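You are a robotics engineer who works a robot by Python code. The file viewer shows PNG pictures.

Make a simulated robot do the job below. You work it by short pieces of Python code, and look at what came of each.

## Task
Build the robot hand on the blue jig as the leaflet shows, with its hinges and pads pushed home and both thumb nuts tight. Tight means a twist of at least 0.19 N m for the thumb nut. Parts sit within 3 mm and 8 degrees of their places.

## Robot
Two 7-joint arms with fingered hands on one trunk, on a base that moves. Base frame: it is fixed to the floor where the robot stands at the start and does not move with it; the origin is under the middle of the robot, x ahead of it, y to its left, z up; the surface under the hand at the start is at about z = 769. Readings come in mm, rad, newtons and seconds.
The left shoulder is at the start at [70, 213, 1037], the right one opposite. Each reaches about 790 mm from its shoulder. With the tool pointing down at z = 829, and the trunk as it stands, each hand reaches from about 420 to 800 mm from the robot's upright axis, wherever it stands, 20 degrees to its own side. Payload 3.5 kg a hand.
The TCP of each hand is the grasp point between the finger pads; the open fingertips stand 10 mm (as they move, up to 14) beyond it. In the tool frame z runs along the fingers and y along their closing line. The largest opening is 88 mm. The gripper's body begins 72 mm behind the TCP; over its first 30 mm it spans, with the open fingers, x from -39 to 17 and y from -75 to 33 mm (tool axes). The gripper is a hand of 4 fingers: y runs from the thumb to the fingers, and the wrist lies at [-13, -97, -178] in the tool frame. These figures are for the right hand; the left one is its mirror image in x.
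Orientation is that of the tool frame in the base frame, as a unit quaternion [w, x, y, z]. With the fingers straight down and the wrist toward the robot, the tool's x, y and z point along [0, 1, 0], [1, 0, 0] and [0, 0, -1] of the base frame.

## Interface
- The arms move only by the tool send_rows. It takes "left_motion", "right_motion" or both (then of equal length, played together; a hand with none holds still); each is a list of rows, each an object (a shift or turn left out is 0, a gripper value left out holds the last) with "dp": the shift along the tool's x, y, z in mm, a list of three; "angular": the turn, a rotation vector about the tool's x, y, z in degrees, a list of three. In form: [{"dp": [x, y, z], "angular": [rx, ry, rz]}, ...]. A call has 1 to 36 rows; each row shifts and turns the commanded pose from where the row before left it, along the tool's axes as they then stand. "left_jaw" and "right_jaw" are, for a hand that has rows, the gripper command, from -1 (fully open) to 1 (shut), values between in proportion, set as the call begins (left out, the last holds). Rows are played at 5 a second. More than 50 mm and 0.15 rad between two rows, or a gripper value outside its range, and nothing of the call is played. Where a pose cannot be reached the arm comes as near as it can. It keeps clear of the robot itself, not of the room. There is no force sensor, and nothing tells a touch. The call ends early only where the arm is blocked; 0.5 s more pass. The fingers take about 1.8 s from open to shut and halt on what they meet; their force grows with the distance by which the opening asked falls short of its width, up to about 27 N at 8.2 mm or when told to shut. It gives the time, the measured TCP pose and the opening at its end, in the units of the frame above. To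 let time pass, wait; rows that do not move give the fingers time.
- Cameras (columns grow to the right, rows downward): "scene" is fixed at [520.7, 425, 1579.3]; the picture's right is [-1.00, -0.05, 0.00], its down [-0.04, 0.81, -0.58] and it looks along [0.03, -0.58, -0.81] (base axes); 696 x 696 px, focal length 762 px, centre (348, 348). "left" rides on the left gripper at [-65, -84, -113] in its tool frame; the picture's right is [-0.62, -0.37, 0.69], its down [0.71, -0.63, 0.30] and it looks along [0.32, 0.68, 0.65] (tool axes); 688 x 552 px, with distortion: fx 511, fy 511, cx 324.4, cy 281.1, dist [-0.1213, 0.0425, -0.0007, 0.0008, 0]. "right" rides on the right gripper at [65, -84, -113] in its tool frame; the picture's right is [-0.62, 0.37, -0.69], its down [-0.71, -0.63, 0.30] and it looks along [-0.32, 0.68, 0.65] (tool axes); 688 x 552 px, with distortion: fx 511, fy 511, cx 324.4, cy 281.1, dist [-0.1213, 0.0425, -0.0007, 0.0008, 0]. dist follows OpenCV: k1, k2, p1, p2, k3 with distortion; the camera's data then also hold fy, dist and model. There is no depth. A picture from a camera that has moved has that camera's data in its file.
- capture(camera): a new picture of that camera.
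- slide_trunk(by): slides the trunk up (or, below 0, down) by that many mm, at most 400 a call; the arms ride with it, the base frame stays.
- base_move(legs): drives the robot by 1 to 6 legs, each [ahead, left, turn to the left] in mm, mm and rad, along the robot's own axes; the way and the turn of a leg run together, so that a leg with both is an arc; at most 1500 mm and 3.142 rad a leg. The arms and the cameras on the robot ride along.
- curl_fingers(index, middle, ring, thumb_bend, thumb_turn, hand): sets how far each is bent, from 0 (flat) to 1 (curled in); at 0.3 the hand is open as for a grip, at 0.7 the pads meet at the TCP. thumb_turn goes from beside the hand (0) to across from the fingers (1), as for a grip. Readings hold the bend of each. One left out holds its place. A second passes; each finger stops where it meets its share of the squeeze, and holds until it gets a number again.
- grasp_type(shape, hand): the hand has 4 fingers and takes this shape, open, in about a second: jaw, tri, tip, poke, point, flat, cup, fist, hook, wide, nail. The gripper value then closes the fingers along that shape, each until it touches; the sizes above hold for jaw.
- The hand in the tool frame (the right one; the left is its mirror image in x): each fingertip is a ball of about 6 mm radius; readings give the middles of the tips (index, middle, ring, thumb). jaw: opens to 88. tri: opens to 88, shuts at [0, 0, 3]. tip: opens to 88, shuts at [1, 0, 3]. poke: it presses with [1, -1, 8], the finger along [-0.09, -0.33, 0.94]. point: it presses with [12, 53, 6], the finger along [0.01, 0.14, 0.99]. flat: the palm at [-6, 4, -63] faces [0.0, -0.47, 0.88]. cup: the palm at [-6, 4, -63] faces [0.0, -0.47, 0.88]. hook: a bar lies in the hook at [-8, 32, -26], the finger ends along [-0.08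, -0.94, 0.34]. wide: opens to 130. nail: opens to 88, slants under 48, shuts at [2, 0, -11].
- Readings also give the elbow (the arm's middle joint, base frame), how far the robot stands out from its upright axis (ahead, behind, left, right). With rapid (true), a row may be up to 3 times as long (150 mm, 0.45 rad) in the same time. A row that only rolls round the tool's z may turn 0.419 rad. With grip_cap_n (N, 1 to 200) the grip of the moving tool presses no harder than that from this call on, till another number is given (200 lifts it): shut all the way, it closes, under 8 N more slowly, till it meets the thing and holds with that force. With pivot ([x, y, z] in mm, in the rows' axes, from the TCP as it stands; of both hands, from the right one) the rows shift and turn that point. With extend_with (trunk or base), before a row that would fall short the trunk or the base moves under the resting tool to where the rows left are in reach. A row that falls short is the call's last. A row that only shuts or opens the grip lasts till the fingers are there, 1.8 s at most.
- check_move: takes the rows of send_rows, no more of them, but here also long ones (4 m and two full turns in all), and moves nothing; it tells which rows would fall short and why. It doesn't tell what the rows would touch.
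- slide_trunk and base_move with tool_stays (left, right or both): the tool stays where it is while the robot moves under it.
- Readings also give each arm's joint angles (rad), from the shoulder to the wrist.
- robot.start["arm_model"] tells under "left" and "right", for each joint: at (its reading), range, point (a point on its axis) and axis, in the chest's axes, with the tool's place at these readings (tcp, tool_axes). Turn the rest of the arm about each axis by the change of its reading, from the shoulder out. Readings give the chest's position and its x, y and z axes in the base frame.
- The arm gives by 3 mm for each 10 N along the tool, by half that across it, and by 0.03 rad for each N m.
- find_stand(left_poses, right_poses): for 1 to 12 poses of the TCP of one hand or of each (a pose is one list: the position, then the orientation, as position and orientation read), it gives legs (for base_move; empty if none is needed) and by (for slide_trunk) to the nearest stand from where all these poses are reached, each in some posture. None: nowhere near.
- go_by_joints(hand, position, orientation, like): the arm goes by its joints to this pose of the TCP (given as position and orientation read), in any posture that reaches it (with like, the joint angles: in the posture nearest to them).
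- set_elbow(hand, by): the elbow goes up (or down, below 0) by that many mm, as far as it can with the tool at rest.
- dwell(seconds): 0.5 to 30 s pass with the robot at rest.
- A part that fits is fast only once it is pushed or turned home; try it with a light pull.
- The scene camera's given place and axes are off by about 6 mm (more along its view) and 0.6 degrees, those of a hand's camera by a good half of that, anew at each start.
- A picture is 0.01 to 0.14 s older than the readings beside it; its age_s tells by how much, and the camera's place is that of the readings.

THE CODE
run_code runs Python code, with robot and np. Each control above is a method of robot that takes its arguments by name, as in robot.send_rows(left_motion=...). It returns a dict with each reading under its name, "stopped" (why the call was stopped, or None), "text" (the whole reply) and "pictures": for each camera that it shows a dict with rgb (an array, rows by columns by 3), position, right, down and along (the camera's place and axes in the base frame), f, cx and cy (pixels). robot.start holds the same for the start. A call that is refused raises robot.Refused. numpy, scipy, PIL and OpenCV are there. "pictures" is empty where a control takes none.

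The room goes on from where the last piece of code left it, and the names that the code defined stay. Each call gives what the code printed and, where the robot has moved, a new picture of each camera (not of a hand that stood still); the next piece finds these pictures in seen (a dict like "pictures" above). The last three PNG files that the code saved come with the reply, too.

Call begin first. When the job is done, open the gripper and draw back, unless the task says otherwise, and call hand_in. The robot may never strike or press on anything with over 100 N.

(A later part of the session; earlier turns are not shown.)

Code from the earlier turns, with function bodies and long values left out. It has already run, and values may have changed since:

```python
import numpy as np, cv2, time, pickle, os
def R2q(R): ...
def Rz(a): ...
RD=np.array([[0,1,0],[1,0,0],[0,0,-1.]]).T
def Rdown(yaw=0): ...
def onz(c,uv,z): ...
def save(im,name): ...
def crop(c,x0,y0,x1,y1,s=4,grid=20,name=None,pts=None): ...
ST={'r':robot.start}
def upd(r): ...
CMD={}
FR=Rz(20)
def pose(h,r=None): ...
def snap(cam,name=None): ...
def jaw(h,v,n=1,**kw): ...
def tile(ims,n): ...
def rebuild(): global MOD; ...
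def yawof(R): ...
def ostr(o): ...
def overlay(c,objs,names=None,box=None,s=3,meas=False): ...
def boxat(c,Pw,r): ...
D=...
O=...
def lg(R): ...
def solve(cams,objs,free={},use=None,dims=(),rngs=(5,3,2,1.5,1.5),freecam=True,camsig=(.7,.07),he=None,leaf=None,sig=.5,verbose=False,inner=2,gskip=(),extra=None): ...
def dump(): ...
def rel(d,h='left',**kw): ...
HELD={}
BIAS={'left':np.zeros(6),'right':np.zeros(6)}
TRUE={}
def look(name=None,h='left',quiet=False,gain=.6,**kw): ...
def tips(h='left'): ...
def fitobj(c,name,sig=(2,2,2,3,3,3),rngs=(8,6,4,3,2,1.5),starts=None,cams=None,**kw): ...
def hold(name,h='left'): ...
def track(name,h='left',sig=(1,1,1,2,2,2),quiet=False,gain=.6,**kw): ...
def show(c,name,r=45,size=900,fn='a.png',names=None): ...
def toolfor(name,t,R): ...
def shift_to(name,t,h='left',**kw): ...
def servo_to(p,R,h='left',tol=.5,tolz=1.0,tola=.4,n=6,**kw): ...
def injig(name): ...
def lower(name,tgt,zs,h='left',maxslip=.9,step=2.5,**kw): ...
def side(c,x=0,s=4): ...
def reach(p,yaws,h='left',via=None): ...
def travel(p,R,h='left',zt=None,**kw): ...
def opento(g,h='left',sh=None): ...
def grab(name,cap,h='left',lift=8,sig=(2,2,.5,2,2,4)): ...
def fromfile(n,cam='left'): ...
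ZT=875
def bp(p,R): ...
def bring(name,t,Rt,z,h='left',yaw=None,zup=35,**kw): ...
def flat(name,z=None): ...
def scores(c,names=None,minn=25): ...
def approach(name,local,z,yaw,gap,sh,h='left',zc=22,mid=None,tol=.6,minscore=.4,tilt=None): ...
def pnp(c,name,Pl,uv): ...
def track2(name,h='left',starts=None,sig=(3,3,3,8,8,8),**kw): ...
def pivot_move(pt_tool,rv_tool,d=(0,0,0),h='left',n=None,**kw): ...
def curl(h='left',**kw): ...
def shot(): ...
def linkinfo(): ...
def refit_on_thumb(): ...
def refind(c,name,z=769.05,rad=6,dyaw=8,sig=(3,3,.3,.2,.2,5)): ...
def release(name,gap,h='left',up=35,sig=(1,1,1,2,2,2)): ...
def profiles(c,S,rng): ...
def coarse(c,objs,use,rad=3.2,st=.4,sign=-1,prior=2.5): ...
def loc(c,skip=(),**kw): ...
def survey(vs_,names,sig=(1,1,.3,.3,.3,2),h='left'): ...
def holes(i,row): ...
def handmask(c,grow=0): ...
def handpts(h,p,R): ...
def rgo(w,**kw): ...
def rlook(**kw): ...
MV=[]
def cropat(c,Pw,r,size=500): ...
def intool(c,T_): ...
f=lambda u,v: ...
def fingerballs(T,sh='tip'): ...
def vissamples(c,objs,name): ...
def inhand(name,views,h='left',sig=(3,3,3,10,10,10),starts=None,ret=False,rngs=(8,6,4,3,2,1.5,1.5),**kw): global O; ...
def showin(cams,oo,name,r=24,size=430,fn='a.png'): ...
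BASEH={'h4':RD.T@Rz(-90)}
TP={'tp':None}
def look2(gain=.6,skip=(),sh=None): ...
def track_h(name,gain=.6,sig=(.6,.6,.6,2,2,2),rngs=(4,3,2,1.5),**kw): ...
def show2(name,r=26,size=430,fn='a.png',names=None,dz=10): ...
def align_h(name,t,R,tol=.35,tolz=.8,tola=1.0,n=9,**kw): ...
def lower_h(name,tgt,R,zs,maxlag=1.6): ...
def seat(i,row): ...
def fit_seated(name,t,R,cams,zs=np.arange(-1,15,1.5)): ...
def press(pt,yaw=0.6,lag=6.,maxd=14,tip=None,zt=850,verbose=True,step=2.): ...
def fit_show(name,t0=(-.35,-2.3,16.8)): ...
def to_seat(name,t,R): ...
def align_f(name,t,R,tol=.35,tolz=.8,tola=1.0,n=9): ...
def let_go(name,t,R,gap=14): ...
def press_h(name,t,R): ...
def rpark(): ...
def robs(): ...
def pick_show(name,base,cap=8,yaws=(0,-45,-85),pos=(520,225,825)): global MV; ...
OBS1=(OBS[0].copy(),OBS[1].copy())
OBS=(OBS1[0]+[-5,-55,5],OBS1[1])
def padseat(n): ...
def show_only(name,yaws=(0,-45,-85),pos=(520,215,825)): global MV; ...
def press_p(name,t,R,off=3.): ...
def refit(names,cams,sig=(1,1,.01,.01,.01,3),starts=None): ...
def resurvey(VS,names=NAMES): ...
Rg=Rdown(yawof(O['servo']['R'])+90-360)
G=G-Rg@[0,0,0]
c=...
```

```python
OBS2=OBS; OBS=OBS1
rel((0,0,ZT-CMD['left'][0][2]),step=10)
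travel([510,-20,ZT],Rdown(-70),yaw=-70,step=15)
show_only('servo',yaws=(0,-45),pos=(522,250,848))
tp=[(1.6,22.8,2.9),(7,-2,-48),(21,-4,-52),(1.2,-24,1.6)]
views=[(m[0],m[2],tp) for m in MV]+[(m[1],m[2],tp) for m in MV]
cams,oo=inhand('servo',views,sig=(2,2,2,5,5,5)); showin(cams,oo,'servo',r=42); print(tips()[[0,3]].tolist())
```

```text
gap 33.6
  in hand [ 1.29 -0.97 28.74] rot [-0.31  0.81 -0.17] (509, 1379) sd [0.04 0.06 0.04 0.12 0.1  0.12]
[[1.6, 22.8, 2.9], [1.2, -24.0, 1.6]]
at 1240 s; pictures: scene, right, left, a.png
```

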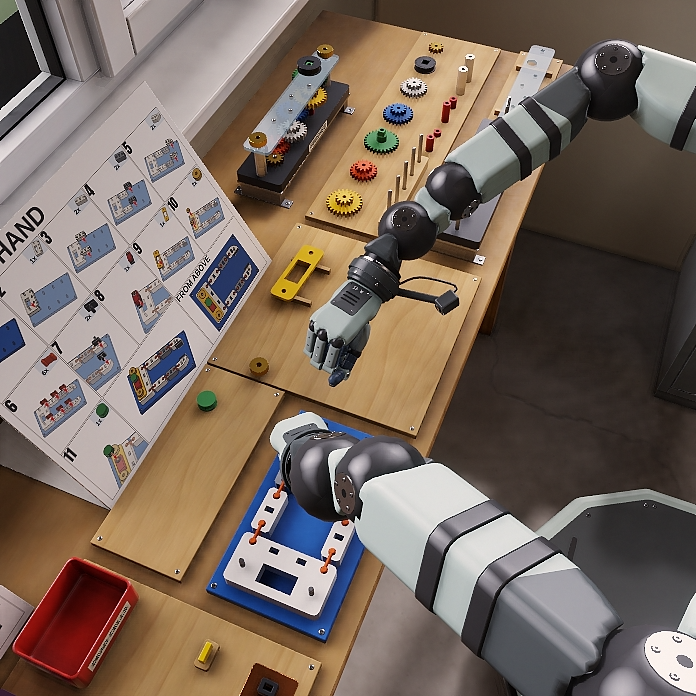

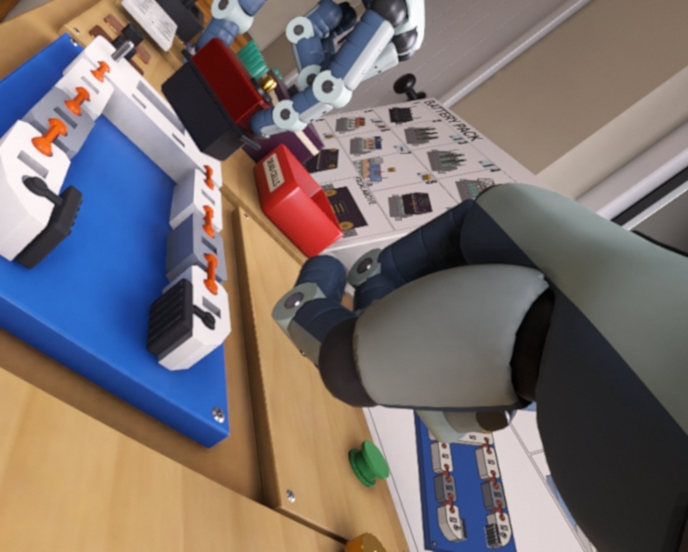

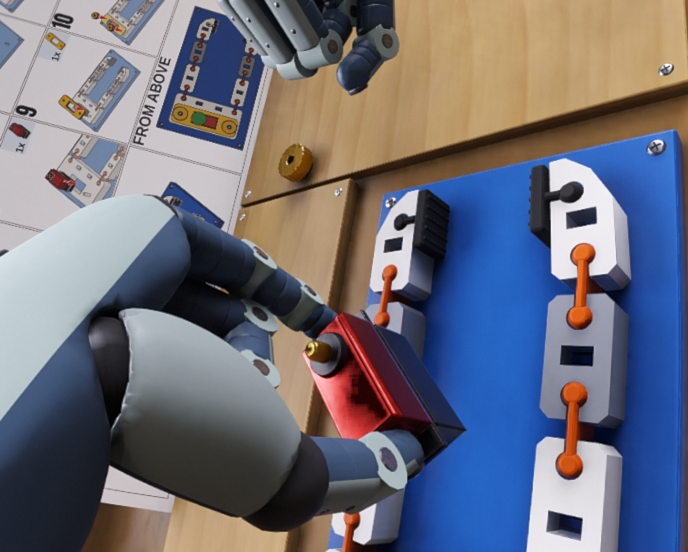

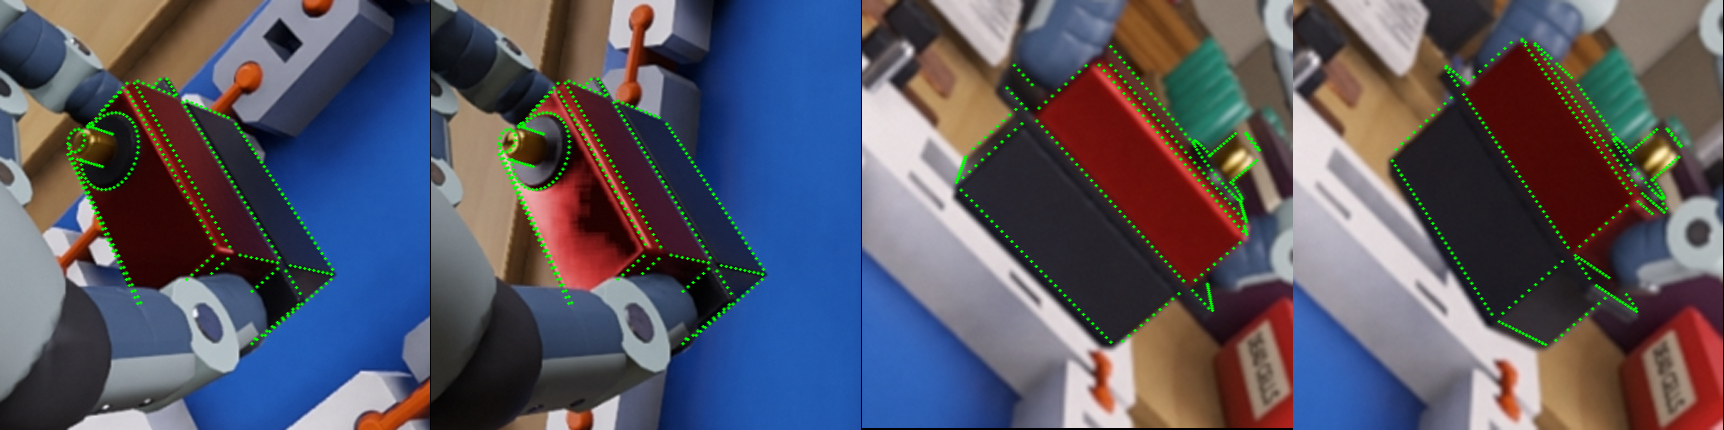

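```python
def PP(x,y,z=0):
    o=O['palm']; return np.r_[(o['t']+o['R']@[x,y,0])[:2],O['jig']['t'][2]+z]
t=PP(-D['sx'],0,1.5); R=Rz(yawof(O['palm']['R'])); print(t,yawof(R))
TP['tp']=tp
p,Rt=toolfor('servo',t+[0,0,42],R); y=yawof(Rt@RD.T); print('tool yaw',y,p)
travel(p,Rt,zt=850,yaw=y); out=track_h('servo',gain=1); print(out['score'],HELD['servo'][1],lg(HELD['servo'][2]@BASEH['servo'].T))
align_h('servo',t+[0,0,21],R,tola=.6); show2('servo',r=48)
```

```text
[523.05 350.74 773.48] -89.20967689930109
tool yaw 0.6147852227299787 [524.18 349.87 844.23]
(299, 650) [ 1.22 -0.94 28.9 ] [-0.3   0.63 -0.05]
   servo err [-0.05  0.09  0.59] [-0.21  0.15 -0.33] tries 2 in hand [ 1.17 -1.07 28.87] (294, 666)
at 1244 s; pictures: scene, left, a.png
```

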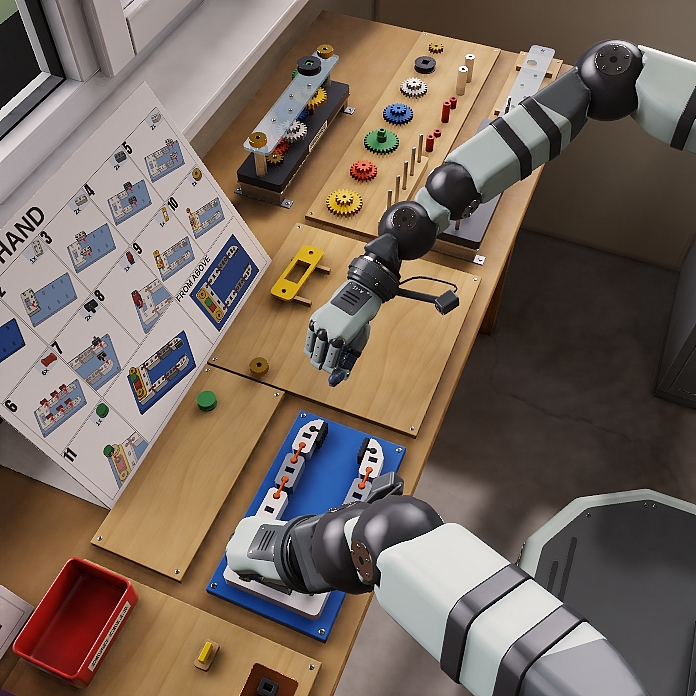

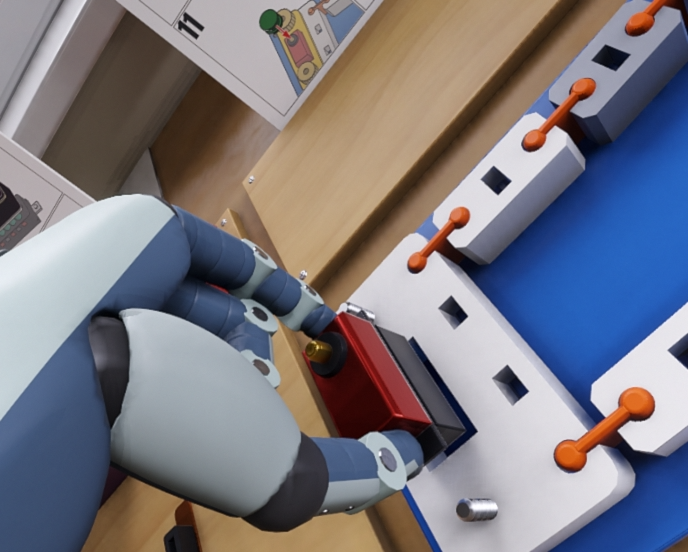

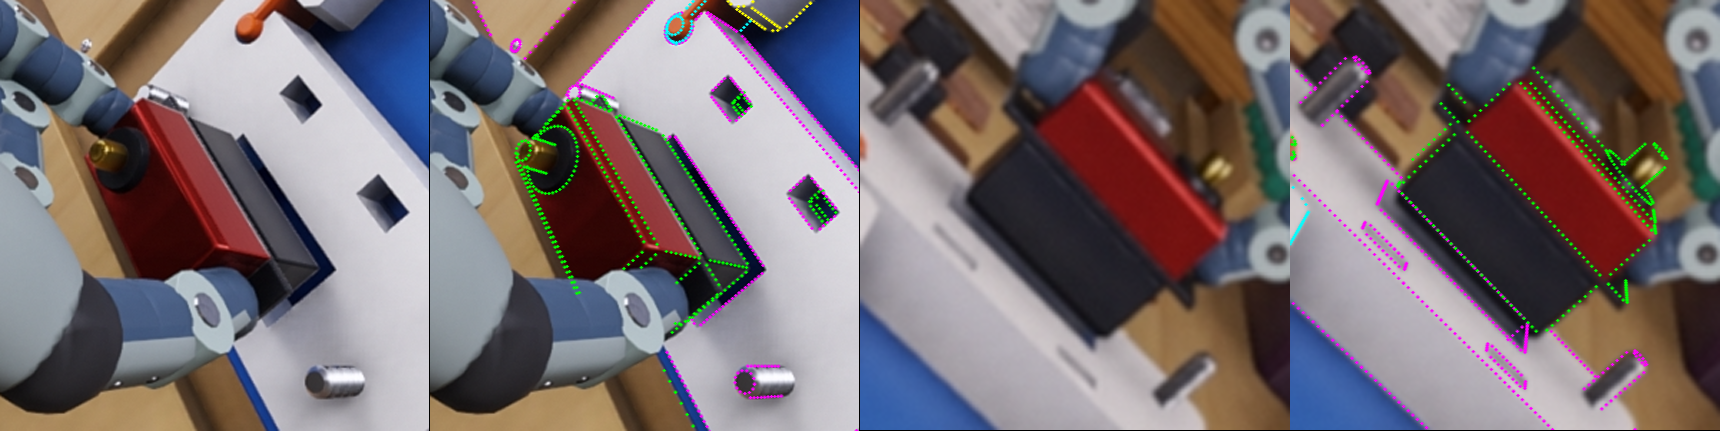

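```python
BIAS['left'][:3]=.5*BIAS['left'][:3]+.5*(TRUE['left'][0]-CMD['left'][0])
ok=lower_h('servo',t,R,[18,16,13,10,7,4,2,0],maxlag=1.8); show2('servo',r=48,dz=18)
```

```text
z 18 part-seat [-0.74  0.51 18.51] ang [-0.71  0.14 -0.34] slip [ 0.06 -0.21 -0.03] arm [-0.81  0.74  0.54] (281, 663)
   z 16 part-seat [-0.5   0.06 16.44] ang [-1.45  0.48 -0.04] slip [-0.19 -0.57 -0.03] arm [-0.32  0.64  0.47] (299, 662)
   z 13 part-seat [-0.48 -0.1  13.03] ang [-0.53  0.19 -0.24] slip [-0.06 -0.22  0.12] arm [-0.42  0.1  -0.09] (253, 585)
   z 10 part-seat [-0.01 -0.02 10.77] ang [-0.36  0.18 -0.25] slip [ 0.03 -0.09  0.04] arm [-0.04  0.05  0.73] (252, 578)
   z 7 part-seat [0.14 0.01 7.92] ang [-0.5   0.22 -0.18] slip [-0.14 -0.2   0.2 ] arm [0.25 0.23 0.71] (249, 575)
   z 4 part-seat [-0.58 -0.17  5.1 ] ang [-1.25  0.32 -0.19] slip [-0.16 -0.6   0.31] arm [-0.43  0.47  0.8 ] (238, 564)
   z 2 part-seat [-0.18 -0.23  2.5 ] ang [-1.59  0.25 -0.15] slip [-0.1  -0.71  0.17] arm [-0.07  0.5   0.34] (235, 556)
   z 0 part-seat [-0.17 -0.32  1.98] ang [-1.4   0.07 -0.09] slip [-0.22 -0.8   0.5 ] arm [0.   0.51 1.48] (233, 557)
   LAGS
at 1249 s; pictures: scene, left, a.png
```

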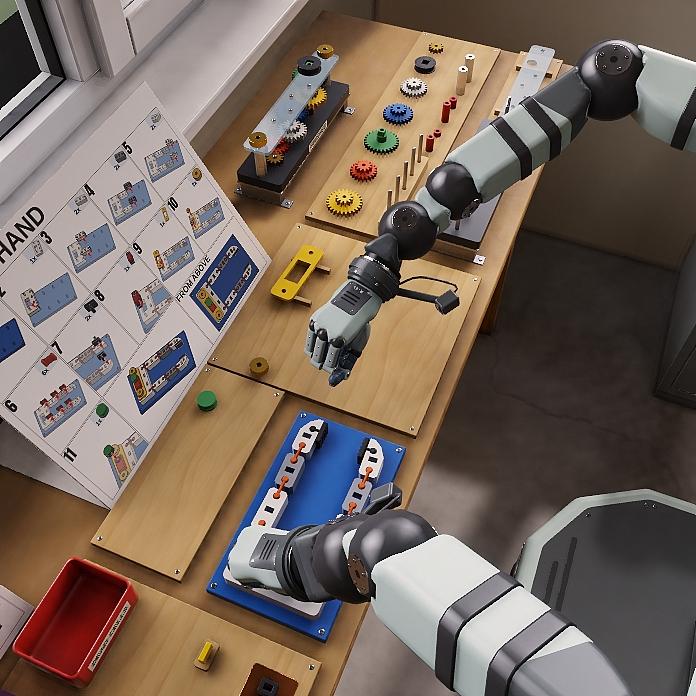

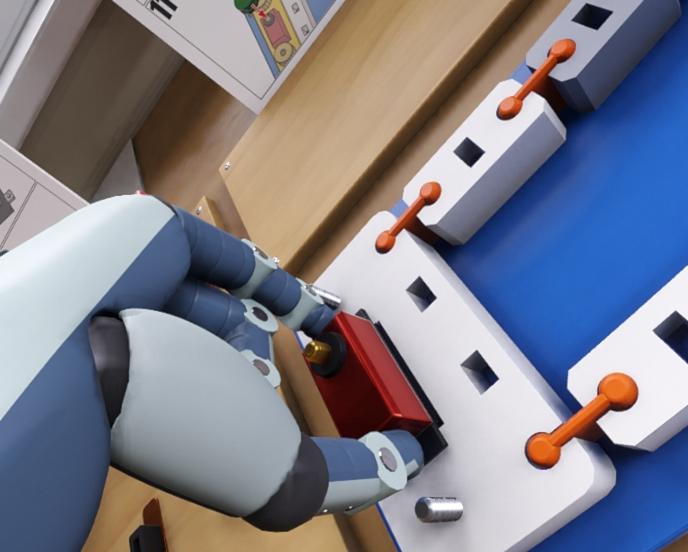

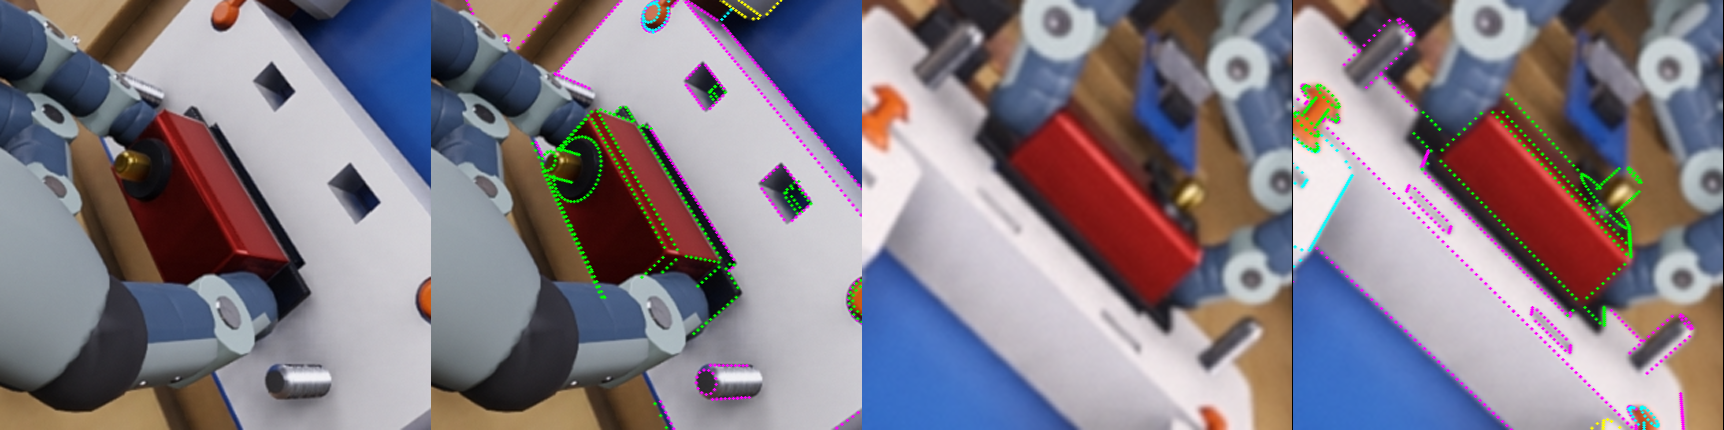

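```python
rel((0,0,1.0),step=2)
opento(44); print(ST['r']['left_finger_gap'],tips()[[0,3]].tolist()); del HELD['servo']; TP['tp']=None
cams=look2(skip=['servo'],gain=0); out=fitobj(None,'servo',(1,1,2,2,2,2),rngs=(4,3,2,1.5),cams=list(cams)); print(injig('servo'),out['score'])
rel((0,0,6),step=3)
cams=look2(skip=['servo'],gain=0); out=fitobj(None,'servo',(1,1,2,2,2,2),rngs=(4,3,2,1.5),cams=list(cams)); print(injig('servo'),out['score'])
if injig('servo')[0][2]<4.5:
    rel((0,0,28),step=6)
    cams=look2(skip=['servo']); out=fitobj(None,'servo',(1,1,2,2,2,2),rngs=(4,3,2,1.5),cams=list(cams)); print(injig('servo'),out['score'])
ims=[]
for cc in cams:
    b=boxat(cc,O['servo']['t']+[0,0,20],40); ims.append(crop(cc,*b,800/(b[2]-b[0]),grid=0))
save(tile(ims,2),'a.png')
```

```text
44.2 [[-0.4, 28.5, 3.1], [1.2, -29.0, 1.8]]
(array([-26.26,   0.49,   2.57]), array([ 0.17, -2.72, -0.1 ])) (191, 580)
(array([-25.18,   0.32,   2.5 ]), array([-0.54, -3.82, -0.34])) (198, 559)
(array([-26.1 ,   0.  ,   2.61]), array([-0.77, -1.07, -0.05])) (253, 608)
at 1253 s; pictures: scene, left, a.png
```

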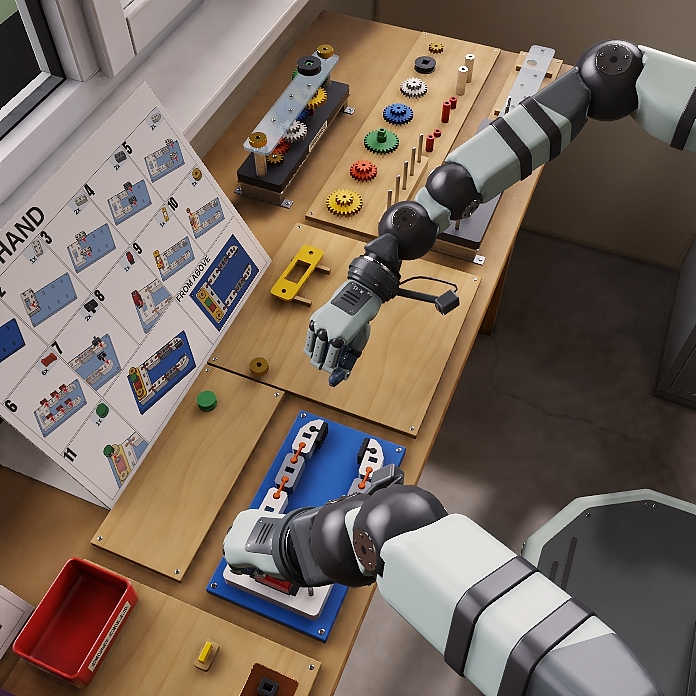

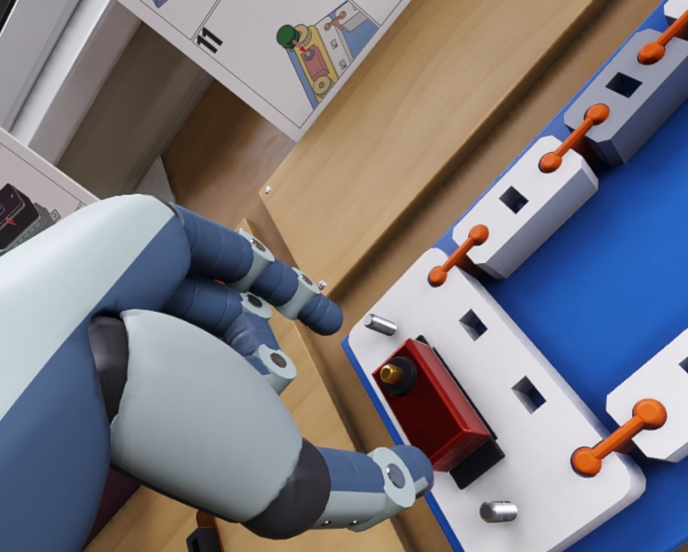

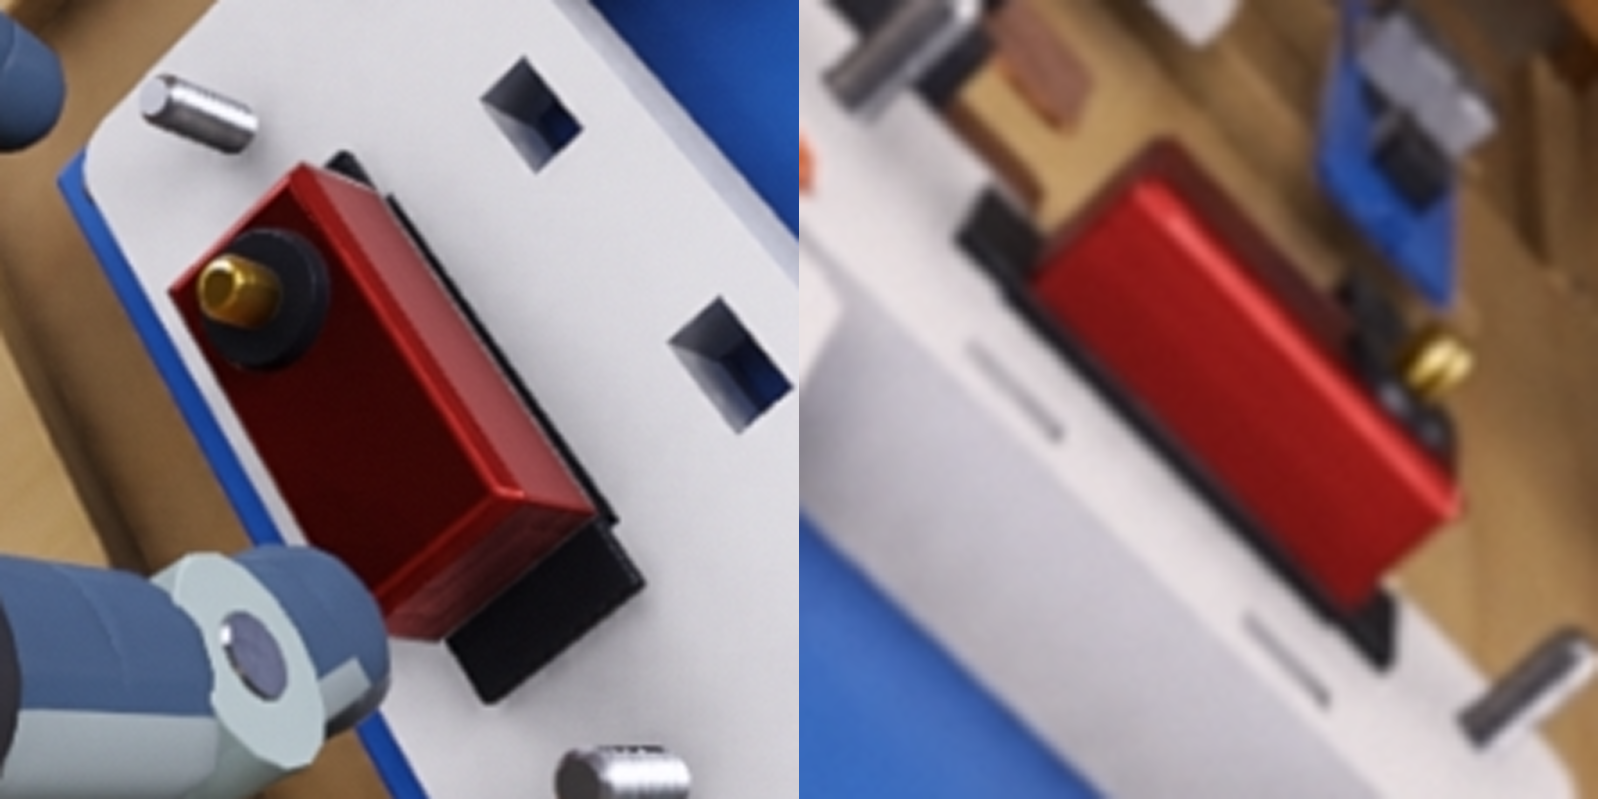

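```python
D['vz1']=16.0; rebuild()
SV2=[cams[0]]
for (x,y,z,yw) in [(523,345,850,40),(523,345,850,-40),(523,345,850,-90)]:
    travel([x,y,z],Rdown(yw),zt=850,yaw=yw); SV2.append(look(quiet=True,skip=['servo']))
O['servo']=dict(O['servo'],t=PP(-D['sx'],0,2.3),R=Rz(yawof(O['palm']['R'])))
out=fitobj(None,'servo',(1,1,2,1,1,1),rngs=(3,2,1.5),cams=SV2+[cams[1]]); print(injig('servo'),out['score'])
ims=[]
for c_ in SV2:
    b=boxat(c_,O['servo']['t']+[0,0,22],45); ims+=[crop(c_,*b,420/(b[2]-b[0]),grid=0),overlay(c_,O,['servo'],b,420/(b[2]-b[0]))]
save(tile(ims,4),'a.png')
def bpose(p,yaw): return [float(v) for v in FR.T@np.array(p,float)]+R2q(FR.T@Rdown(yaw))
print(robot.find_stand(left_poses=[bpose([693,-57,783],-3),bpose([693,-57,850],-3)]))
print({k:v for k,v in ST['r'].items() if k not in('pictures','text')})
```

```text
(array([-26.84,   0.59,   1.83]), array([ 0.14, -0.13, -0.28])) (779, 1573)
{'stopped': None, 'text': 'legs: [[75.0, -75.0, 0.0], [0.0, 0.0, -0.262]]\nby: 0.0', 'legs': [[75.0, -75.0, 0.0], [0.0, 0.0, -0.262]], 'by': 0.0, 'pictures': {}}
{'stopped': None, 't': 1260.9, 'left_position': [610.3, 144.1, 848.7], 'left_orientation': [0.002, 0.984, -0.176, 0.0], 'left_finger_gap': 44.2, 'left_shape': 'tip', 'left_bend': [0.5, 0.93, 0.95, 0.5, 1.0], 'left_fingertips': [[-0.4, 28.5, 3.1], [8.3, -2.8, -39.8], [21.0, -6.3, -46.3], [1.2, -29.0, 1.8]], 'left_joint angles': [2.173, 0.721, 0.422, 1.18, 0.391, -1.215, -2.231], 'left_elbow': [388.3, 290.0, 1143.2], 'right_position': [575.2, -81.8, 825.0], 'right_orientation': [0.08, 0.293, 0.921, 0.245], 'right_finger_gap': 80.3, 'right_shape': 'fist', 'right_bend': [1.0, 1.0, 1.0, 0.85, 0.84], 'right_fingertips': [[4.9, -3.8, -48.8], [-8.4, -5.7, -47.9], [-20.7, -7.5, -52.6], [17.5, 15.3, -15.8]], 'right_joint angles':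 [1.648, 0.302, 1.101, 1.356, -0.049, -0.255, -1.504], 'right_elbow': [250.1, -375.4, 1043.6], "left joints allow a turn about the tool's z of": [2.269, -6.109], 'trunk travel left (down, up)': [-599.0, 241.0], 'robot x, y, heading': [-1.7, 0.4, -0.326], 'stands out': [603.0, 265.0, 491.0, 351.0], 'chest position': [5.5, -1.2, 1034.2], 'chest axes': [[0.9463, -0.3233, -0.0042], [0.3233, 0.9463, -0.001], [0.0043, -0.0004, 1.0]]}
at 1261 s; pictures: scene, left, a.png
```

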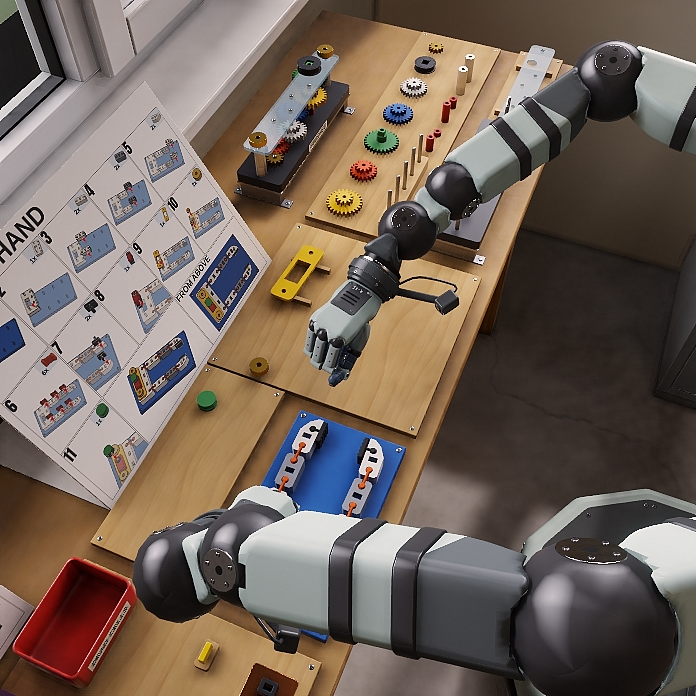

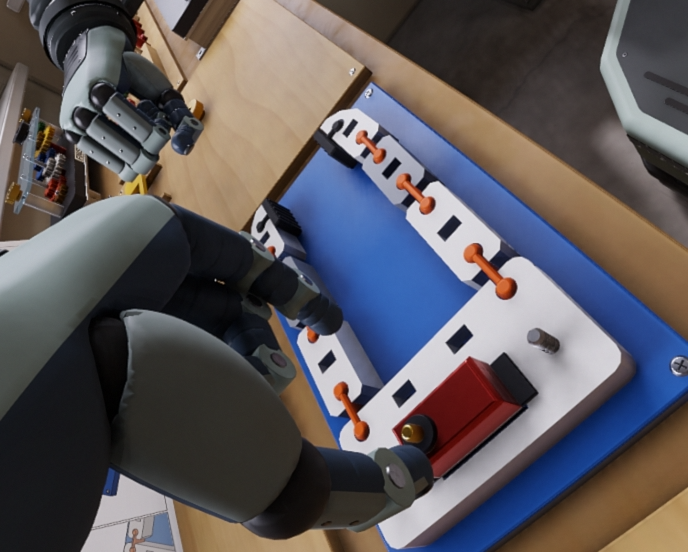

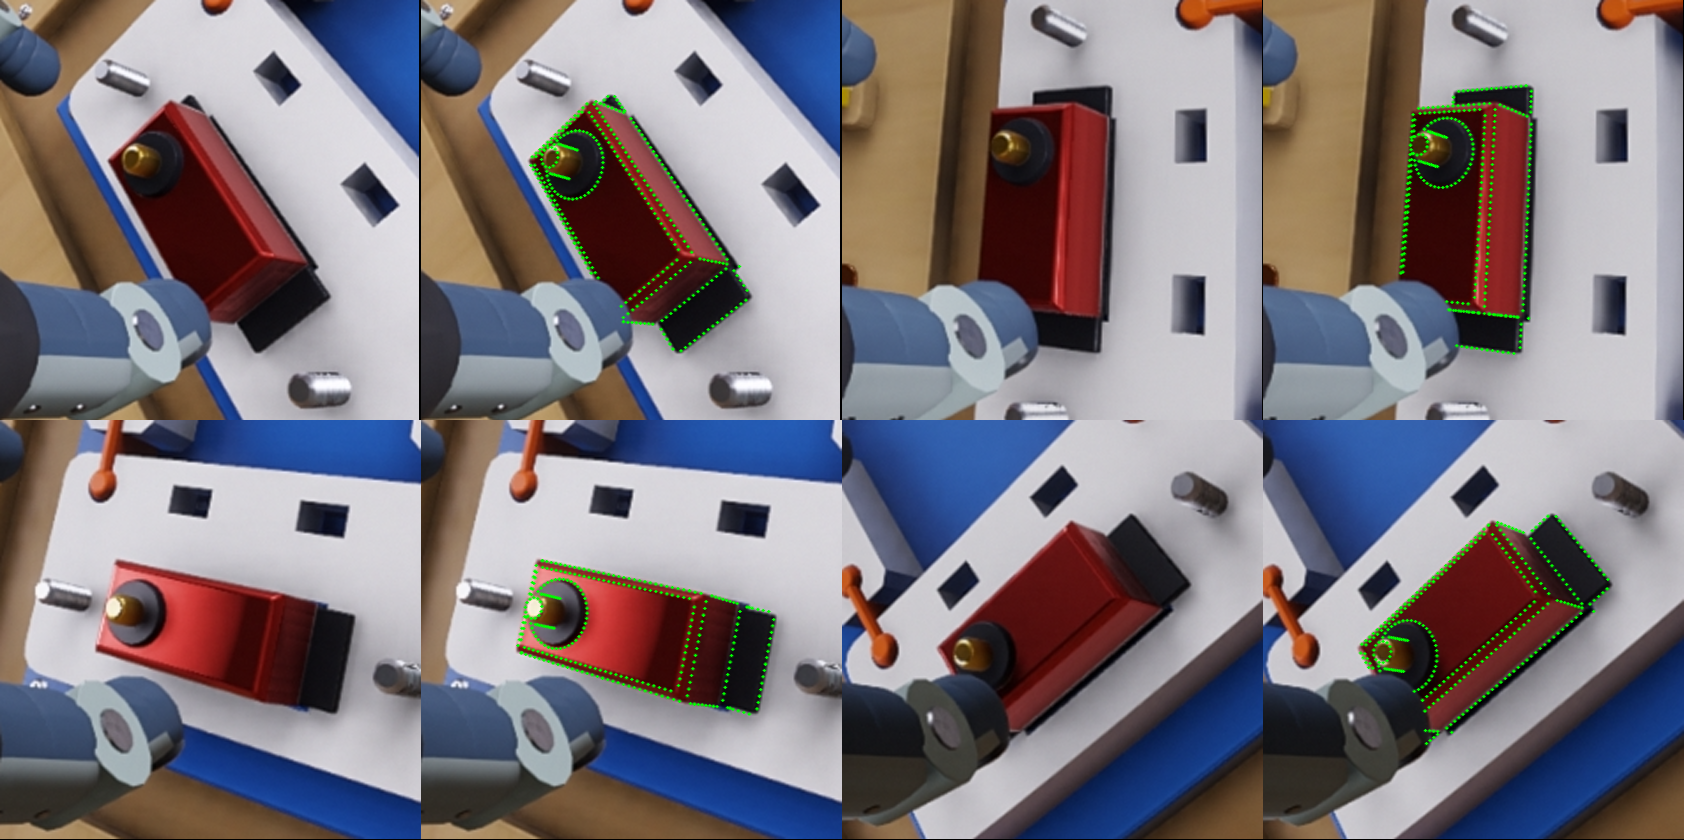

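```python
O['servo']['R']=Rz(yawof(O['servo']['R'])); dump()
travel([540,250,ZT],Rdown(-30),yaw=-30); rpark()
travel([560,120,ZT],Rdown(-10),yaw=-10)
for a,b in [(0,80),(0,120),(0,160),(30,80),(30,120)]:
    print(a,b,end=' '); reach([693-a,-57+b,783],[-3])
c=look(quiet=True); cs=snap('scene')
print(onz(cs,(496,625),300),onz(cs,(520,545),300),onz(cs,(400,520),760))
```

```text
0 80 [693.  23. 783.] -3 ok
0 120 [693.  63. 783.] -3 ok
0 160 [693. 103. 783.] -3 ok
30 80 [663.  23. 783.] -3 ok
30 120 [663.  63. 783.] -3 ok
[260.27 149.61 300.  ] [260.18   1.66 300.  ] [424.34 232.88 760.  ]
at 1271 s; pictures: scene, right, left
```

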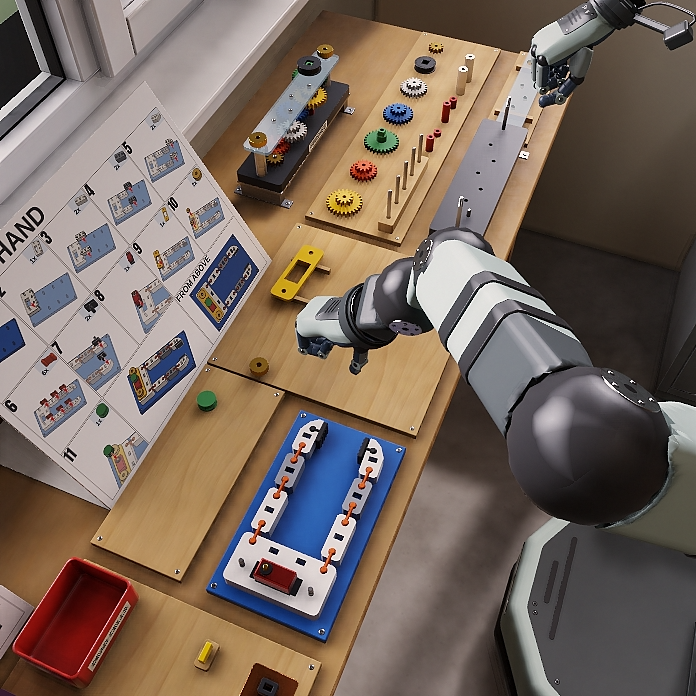

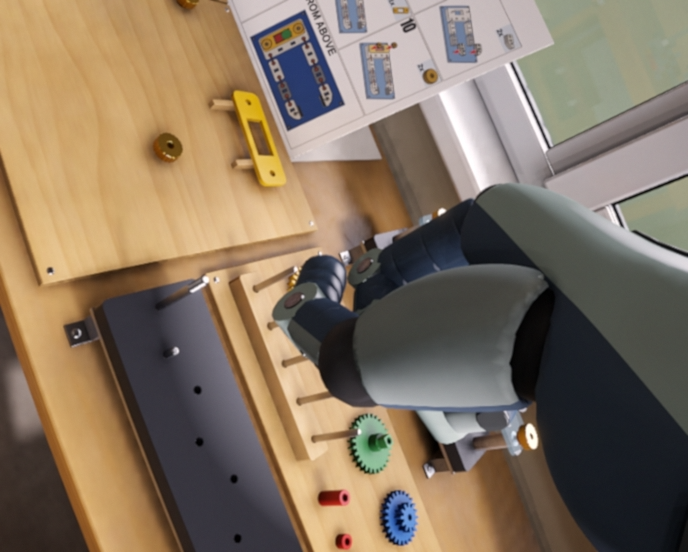

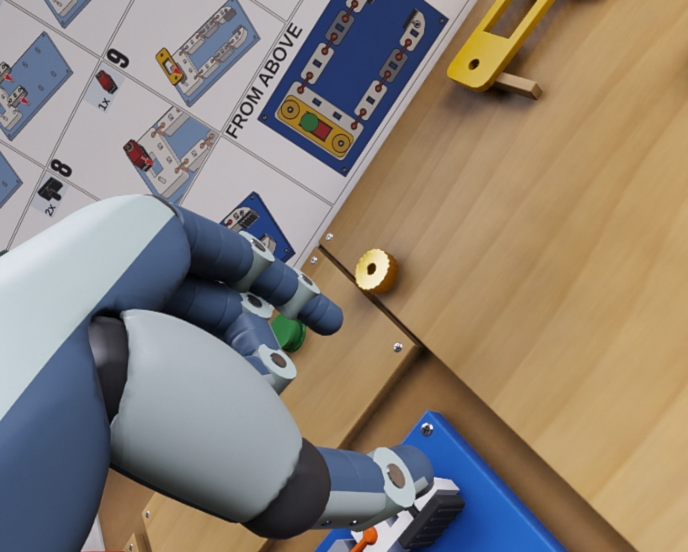

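```python
print('wall',onz(cs,(520,222),0),onz(cs,(640,255),0),'cabinet',onz(cs,(655,385),0),onz(cs,(695,405),0),'leg',onz(cs,(488,332),0),ST['r']['stands out'])
def base_shift(a,l):
    h0=ST['r']['robot x, y, heading']; old={h:pose(h) for h in ('left','right')}
    r=upd(robot.base_move(legs=[[a,l,0]])); print(r['stopped'],h0,r['robot x, y, heading'])
    h1=r['robot x, y, heading']; Q=Rz(np.degrees(h1[2]-h0[2])); p0=FR@[h0[0],h0[1],0]; p1=FR@[h1[0],h1[1],0]
    for h in CMD:
        CMD[h]=(Q@(CMD[h][0]-p0)+p1,Q@CMD[h][1]); print(h,'reading-cmd',pose(h)[0]-CMD[h][0],lg(pose(h)[1]@CMD[h][1].T)); TRUE.pop(h,None)
if onz(cs,(520,222),0)[1]<-800 and onz(cs,(655,385),0)[1]<-600:
    base_shift(0,-120); c=look(); print(c['coarse'],scores(c)); save(overlay(c,O,None,None,1.5),'a.png')
```

```text
wall [  499.21 -1081.28     0.  ] [  154.71 -1085.57     0.  ] cabinet [  42.16 -662.07    0.  ] [ -57.11 -641.11    0.  ] leg [ 469.66 -660.2     0.  ] [606.0, 265.0, 388.0, 552.0]
None [-1.8, 0.4, -0.326] [-38.2, -112.7, -0.33]
left reading-cmd [ 1.51  0.37 -1.91] [ 0.08 -0.22  0.23]
right reading-cmd [-1.44 -1.53  0.6 ] [0.29 0.14 0.05]
  true [562.94  -4.88 873.99] true-cmd [ 1.95  0.07 -1.53  0.15 -0.2   0.16] n (738, 0.09) sd 0.26
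[ 0.4 -0.  -0. ] {'n2': 0.62, 'strap': 0.94, 'trayB': 0.88}
at 1272 s; pictures: scene, right, left, a.png
```

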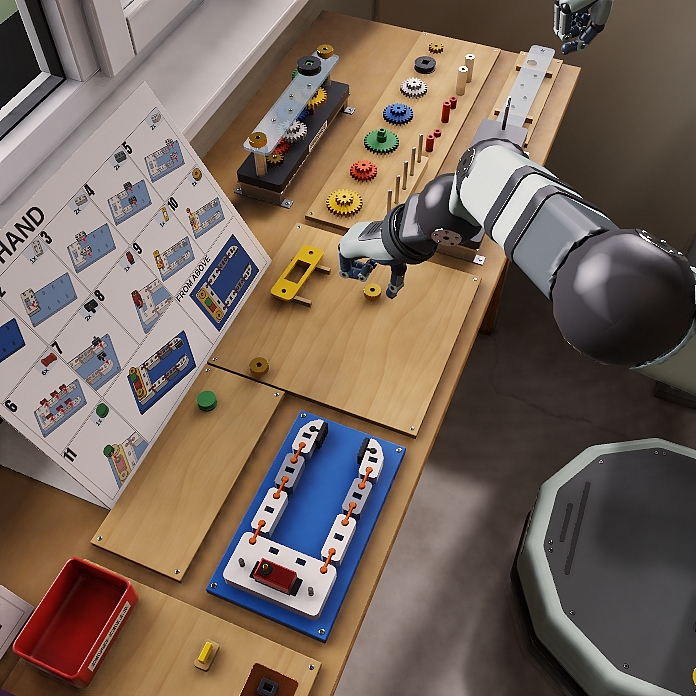

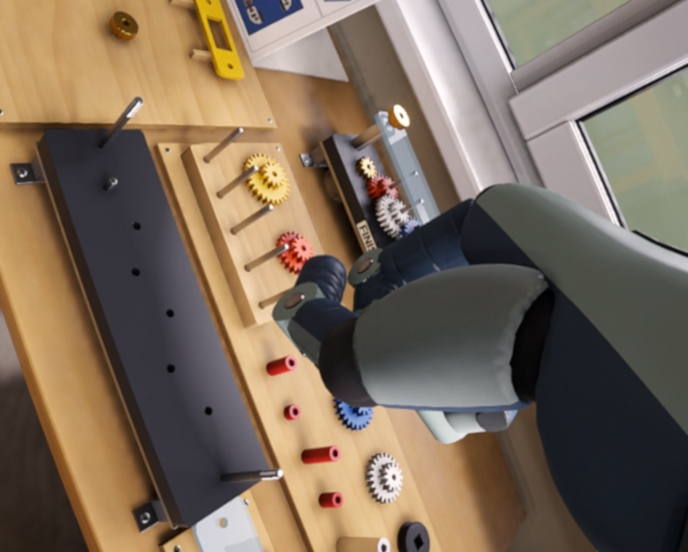

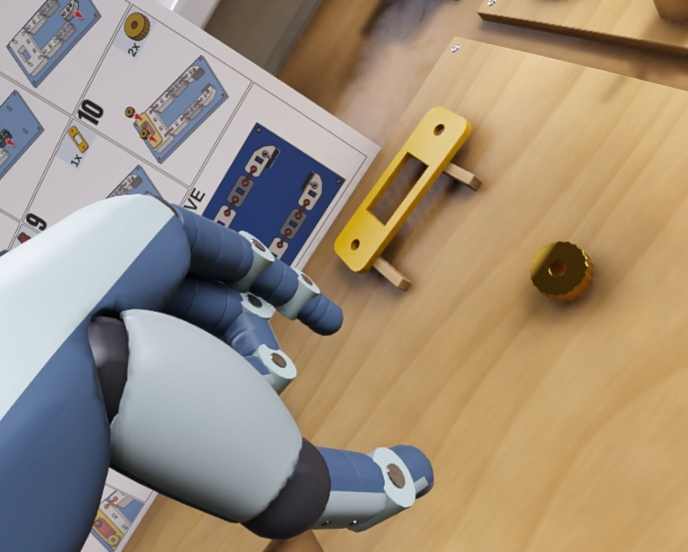

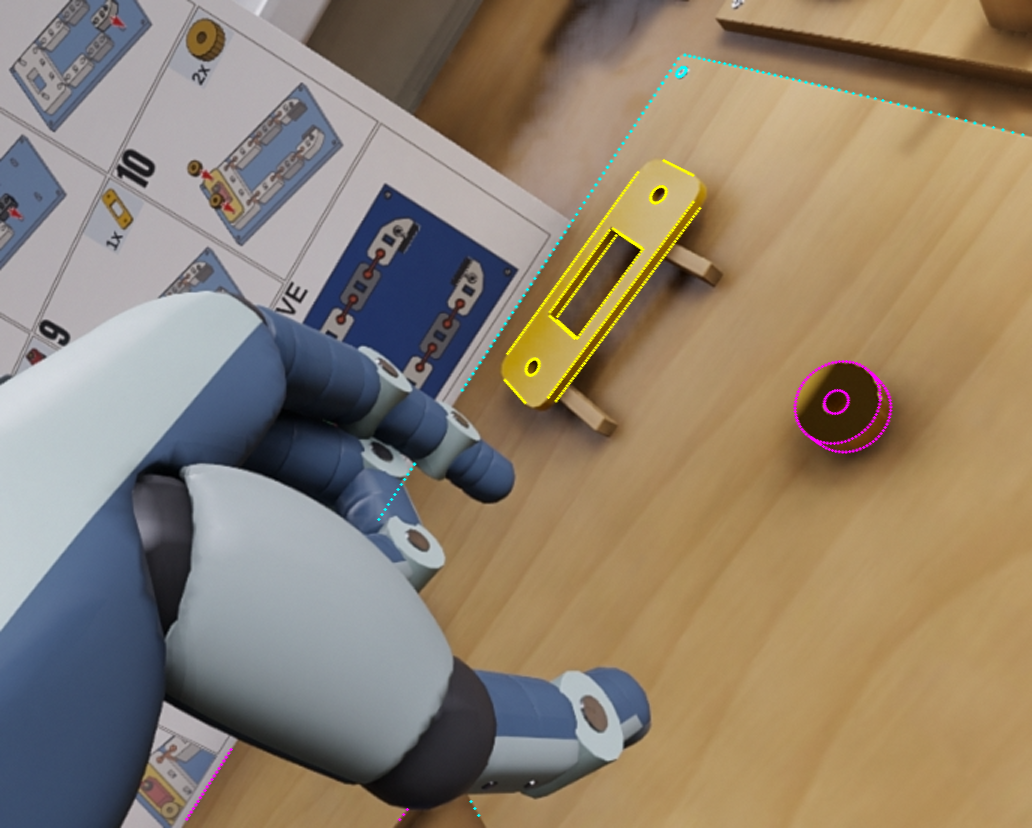

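```python
print('rests',onz(c,(403,281),778.2),onz(c,(474,180),778.2))
opento(48,'left','tip'); print(tips().tolist())
ST1=[c]
Rg=Rdown(yawof(O['strap']['R'])); G=O['strap']['t'].copy(); G[2]=783.0
travel(G+[0,0,50],Rg,yaw=-3); ST1.append(look(quiet=True,gain=1))
c=servo_to(G+[0,0,18],Rg,tol=.8,step=10); ST1.append(c)
objs={k:dict(v) for k,v in O.items()}
out=solve(ST1,objs,{'strap':np.array([1,1,1,.01,.01,1])},rngs=(3,2,1.5)); print(ostr(objs['strap']),ostr(O['strap']))
show(c,'strap',r=65,size=800)
```

```text
rests [652.45 -19.23 778.2 ] [652.56 -82.76 778.2 ]
[[0.1, 29.7, 3.3], [8.3, -2.8, -39.8], [21.0, -6.3, -46.3], [1.0, -30.7, 2.4]]
  at [693.29 -57.67 800.54] err [ 0.09 -0.22 -0.46] [-0.11  0.12  0.22] tries 1 n (428, 0.11)
[693.04 -57.46 778.43] yaw -3.05 tilt [-0.  0.] [693.2  -57.45 778.2 ] yaw -3.05 tilt [ 0. -0.]
at 1277 s; pictures: scene, left, a.png
```

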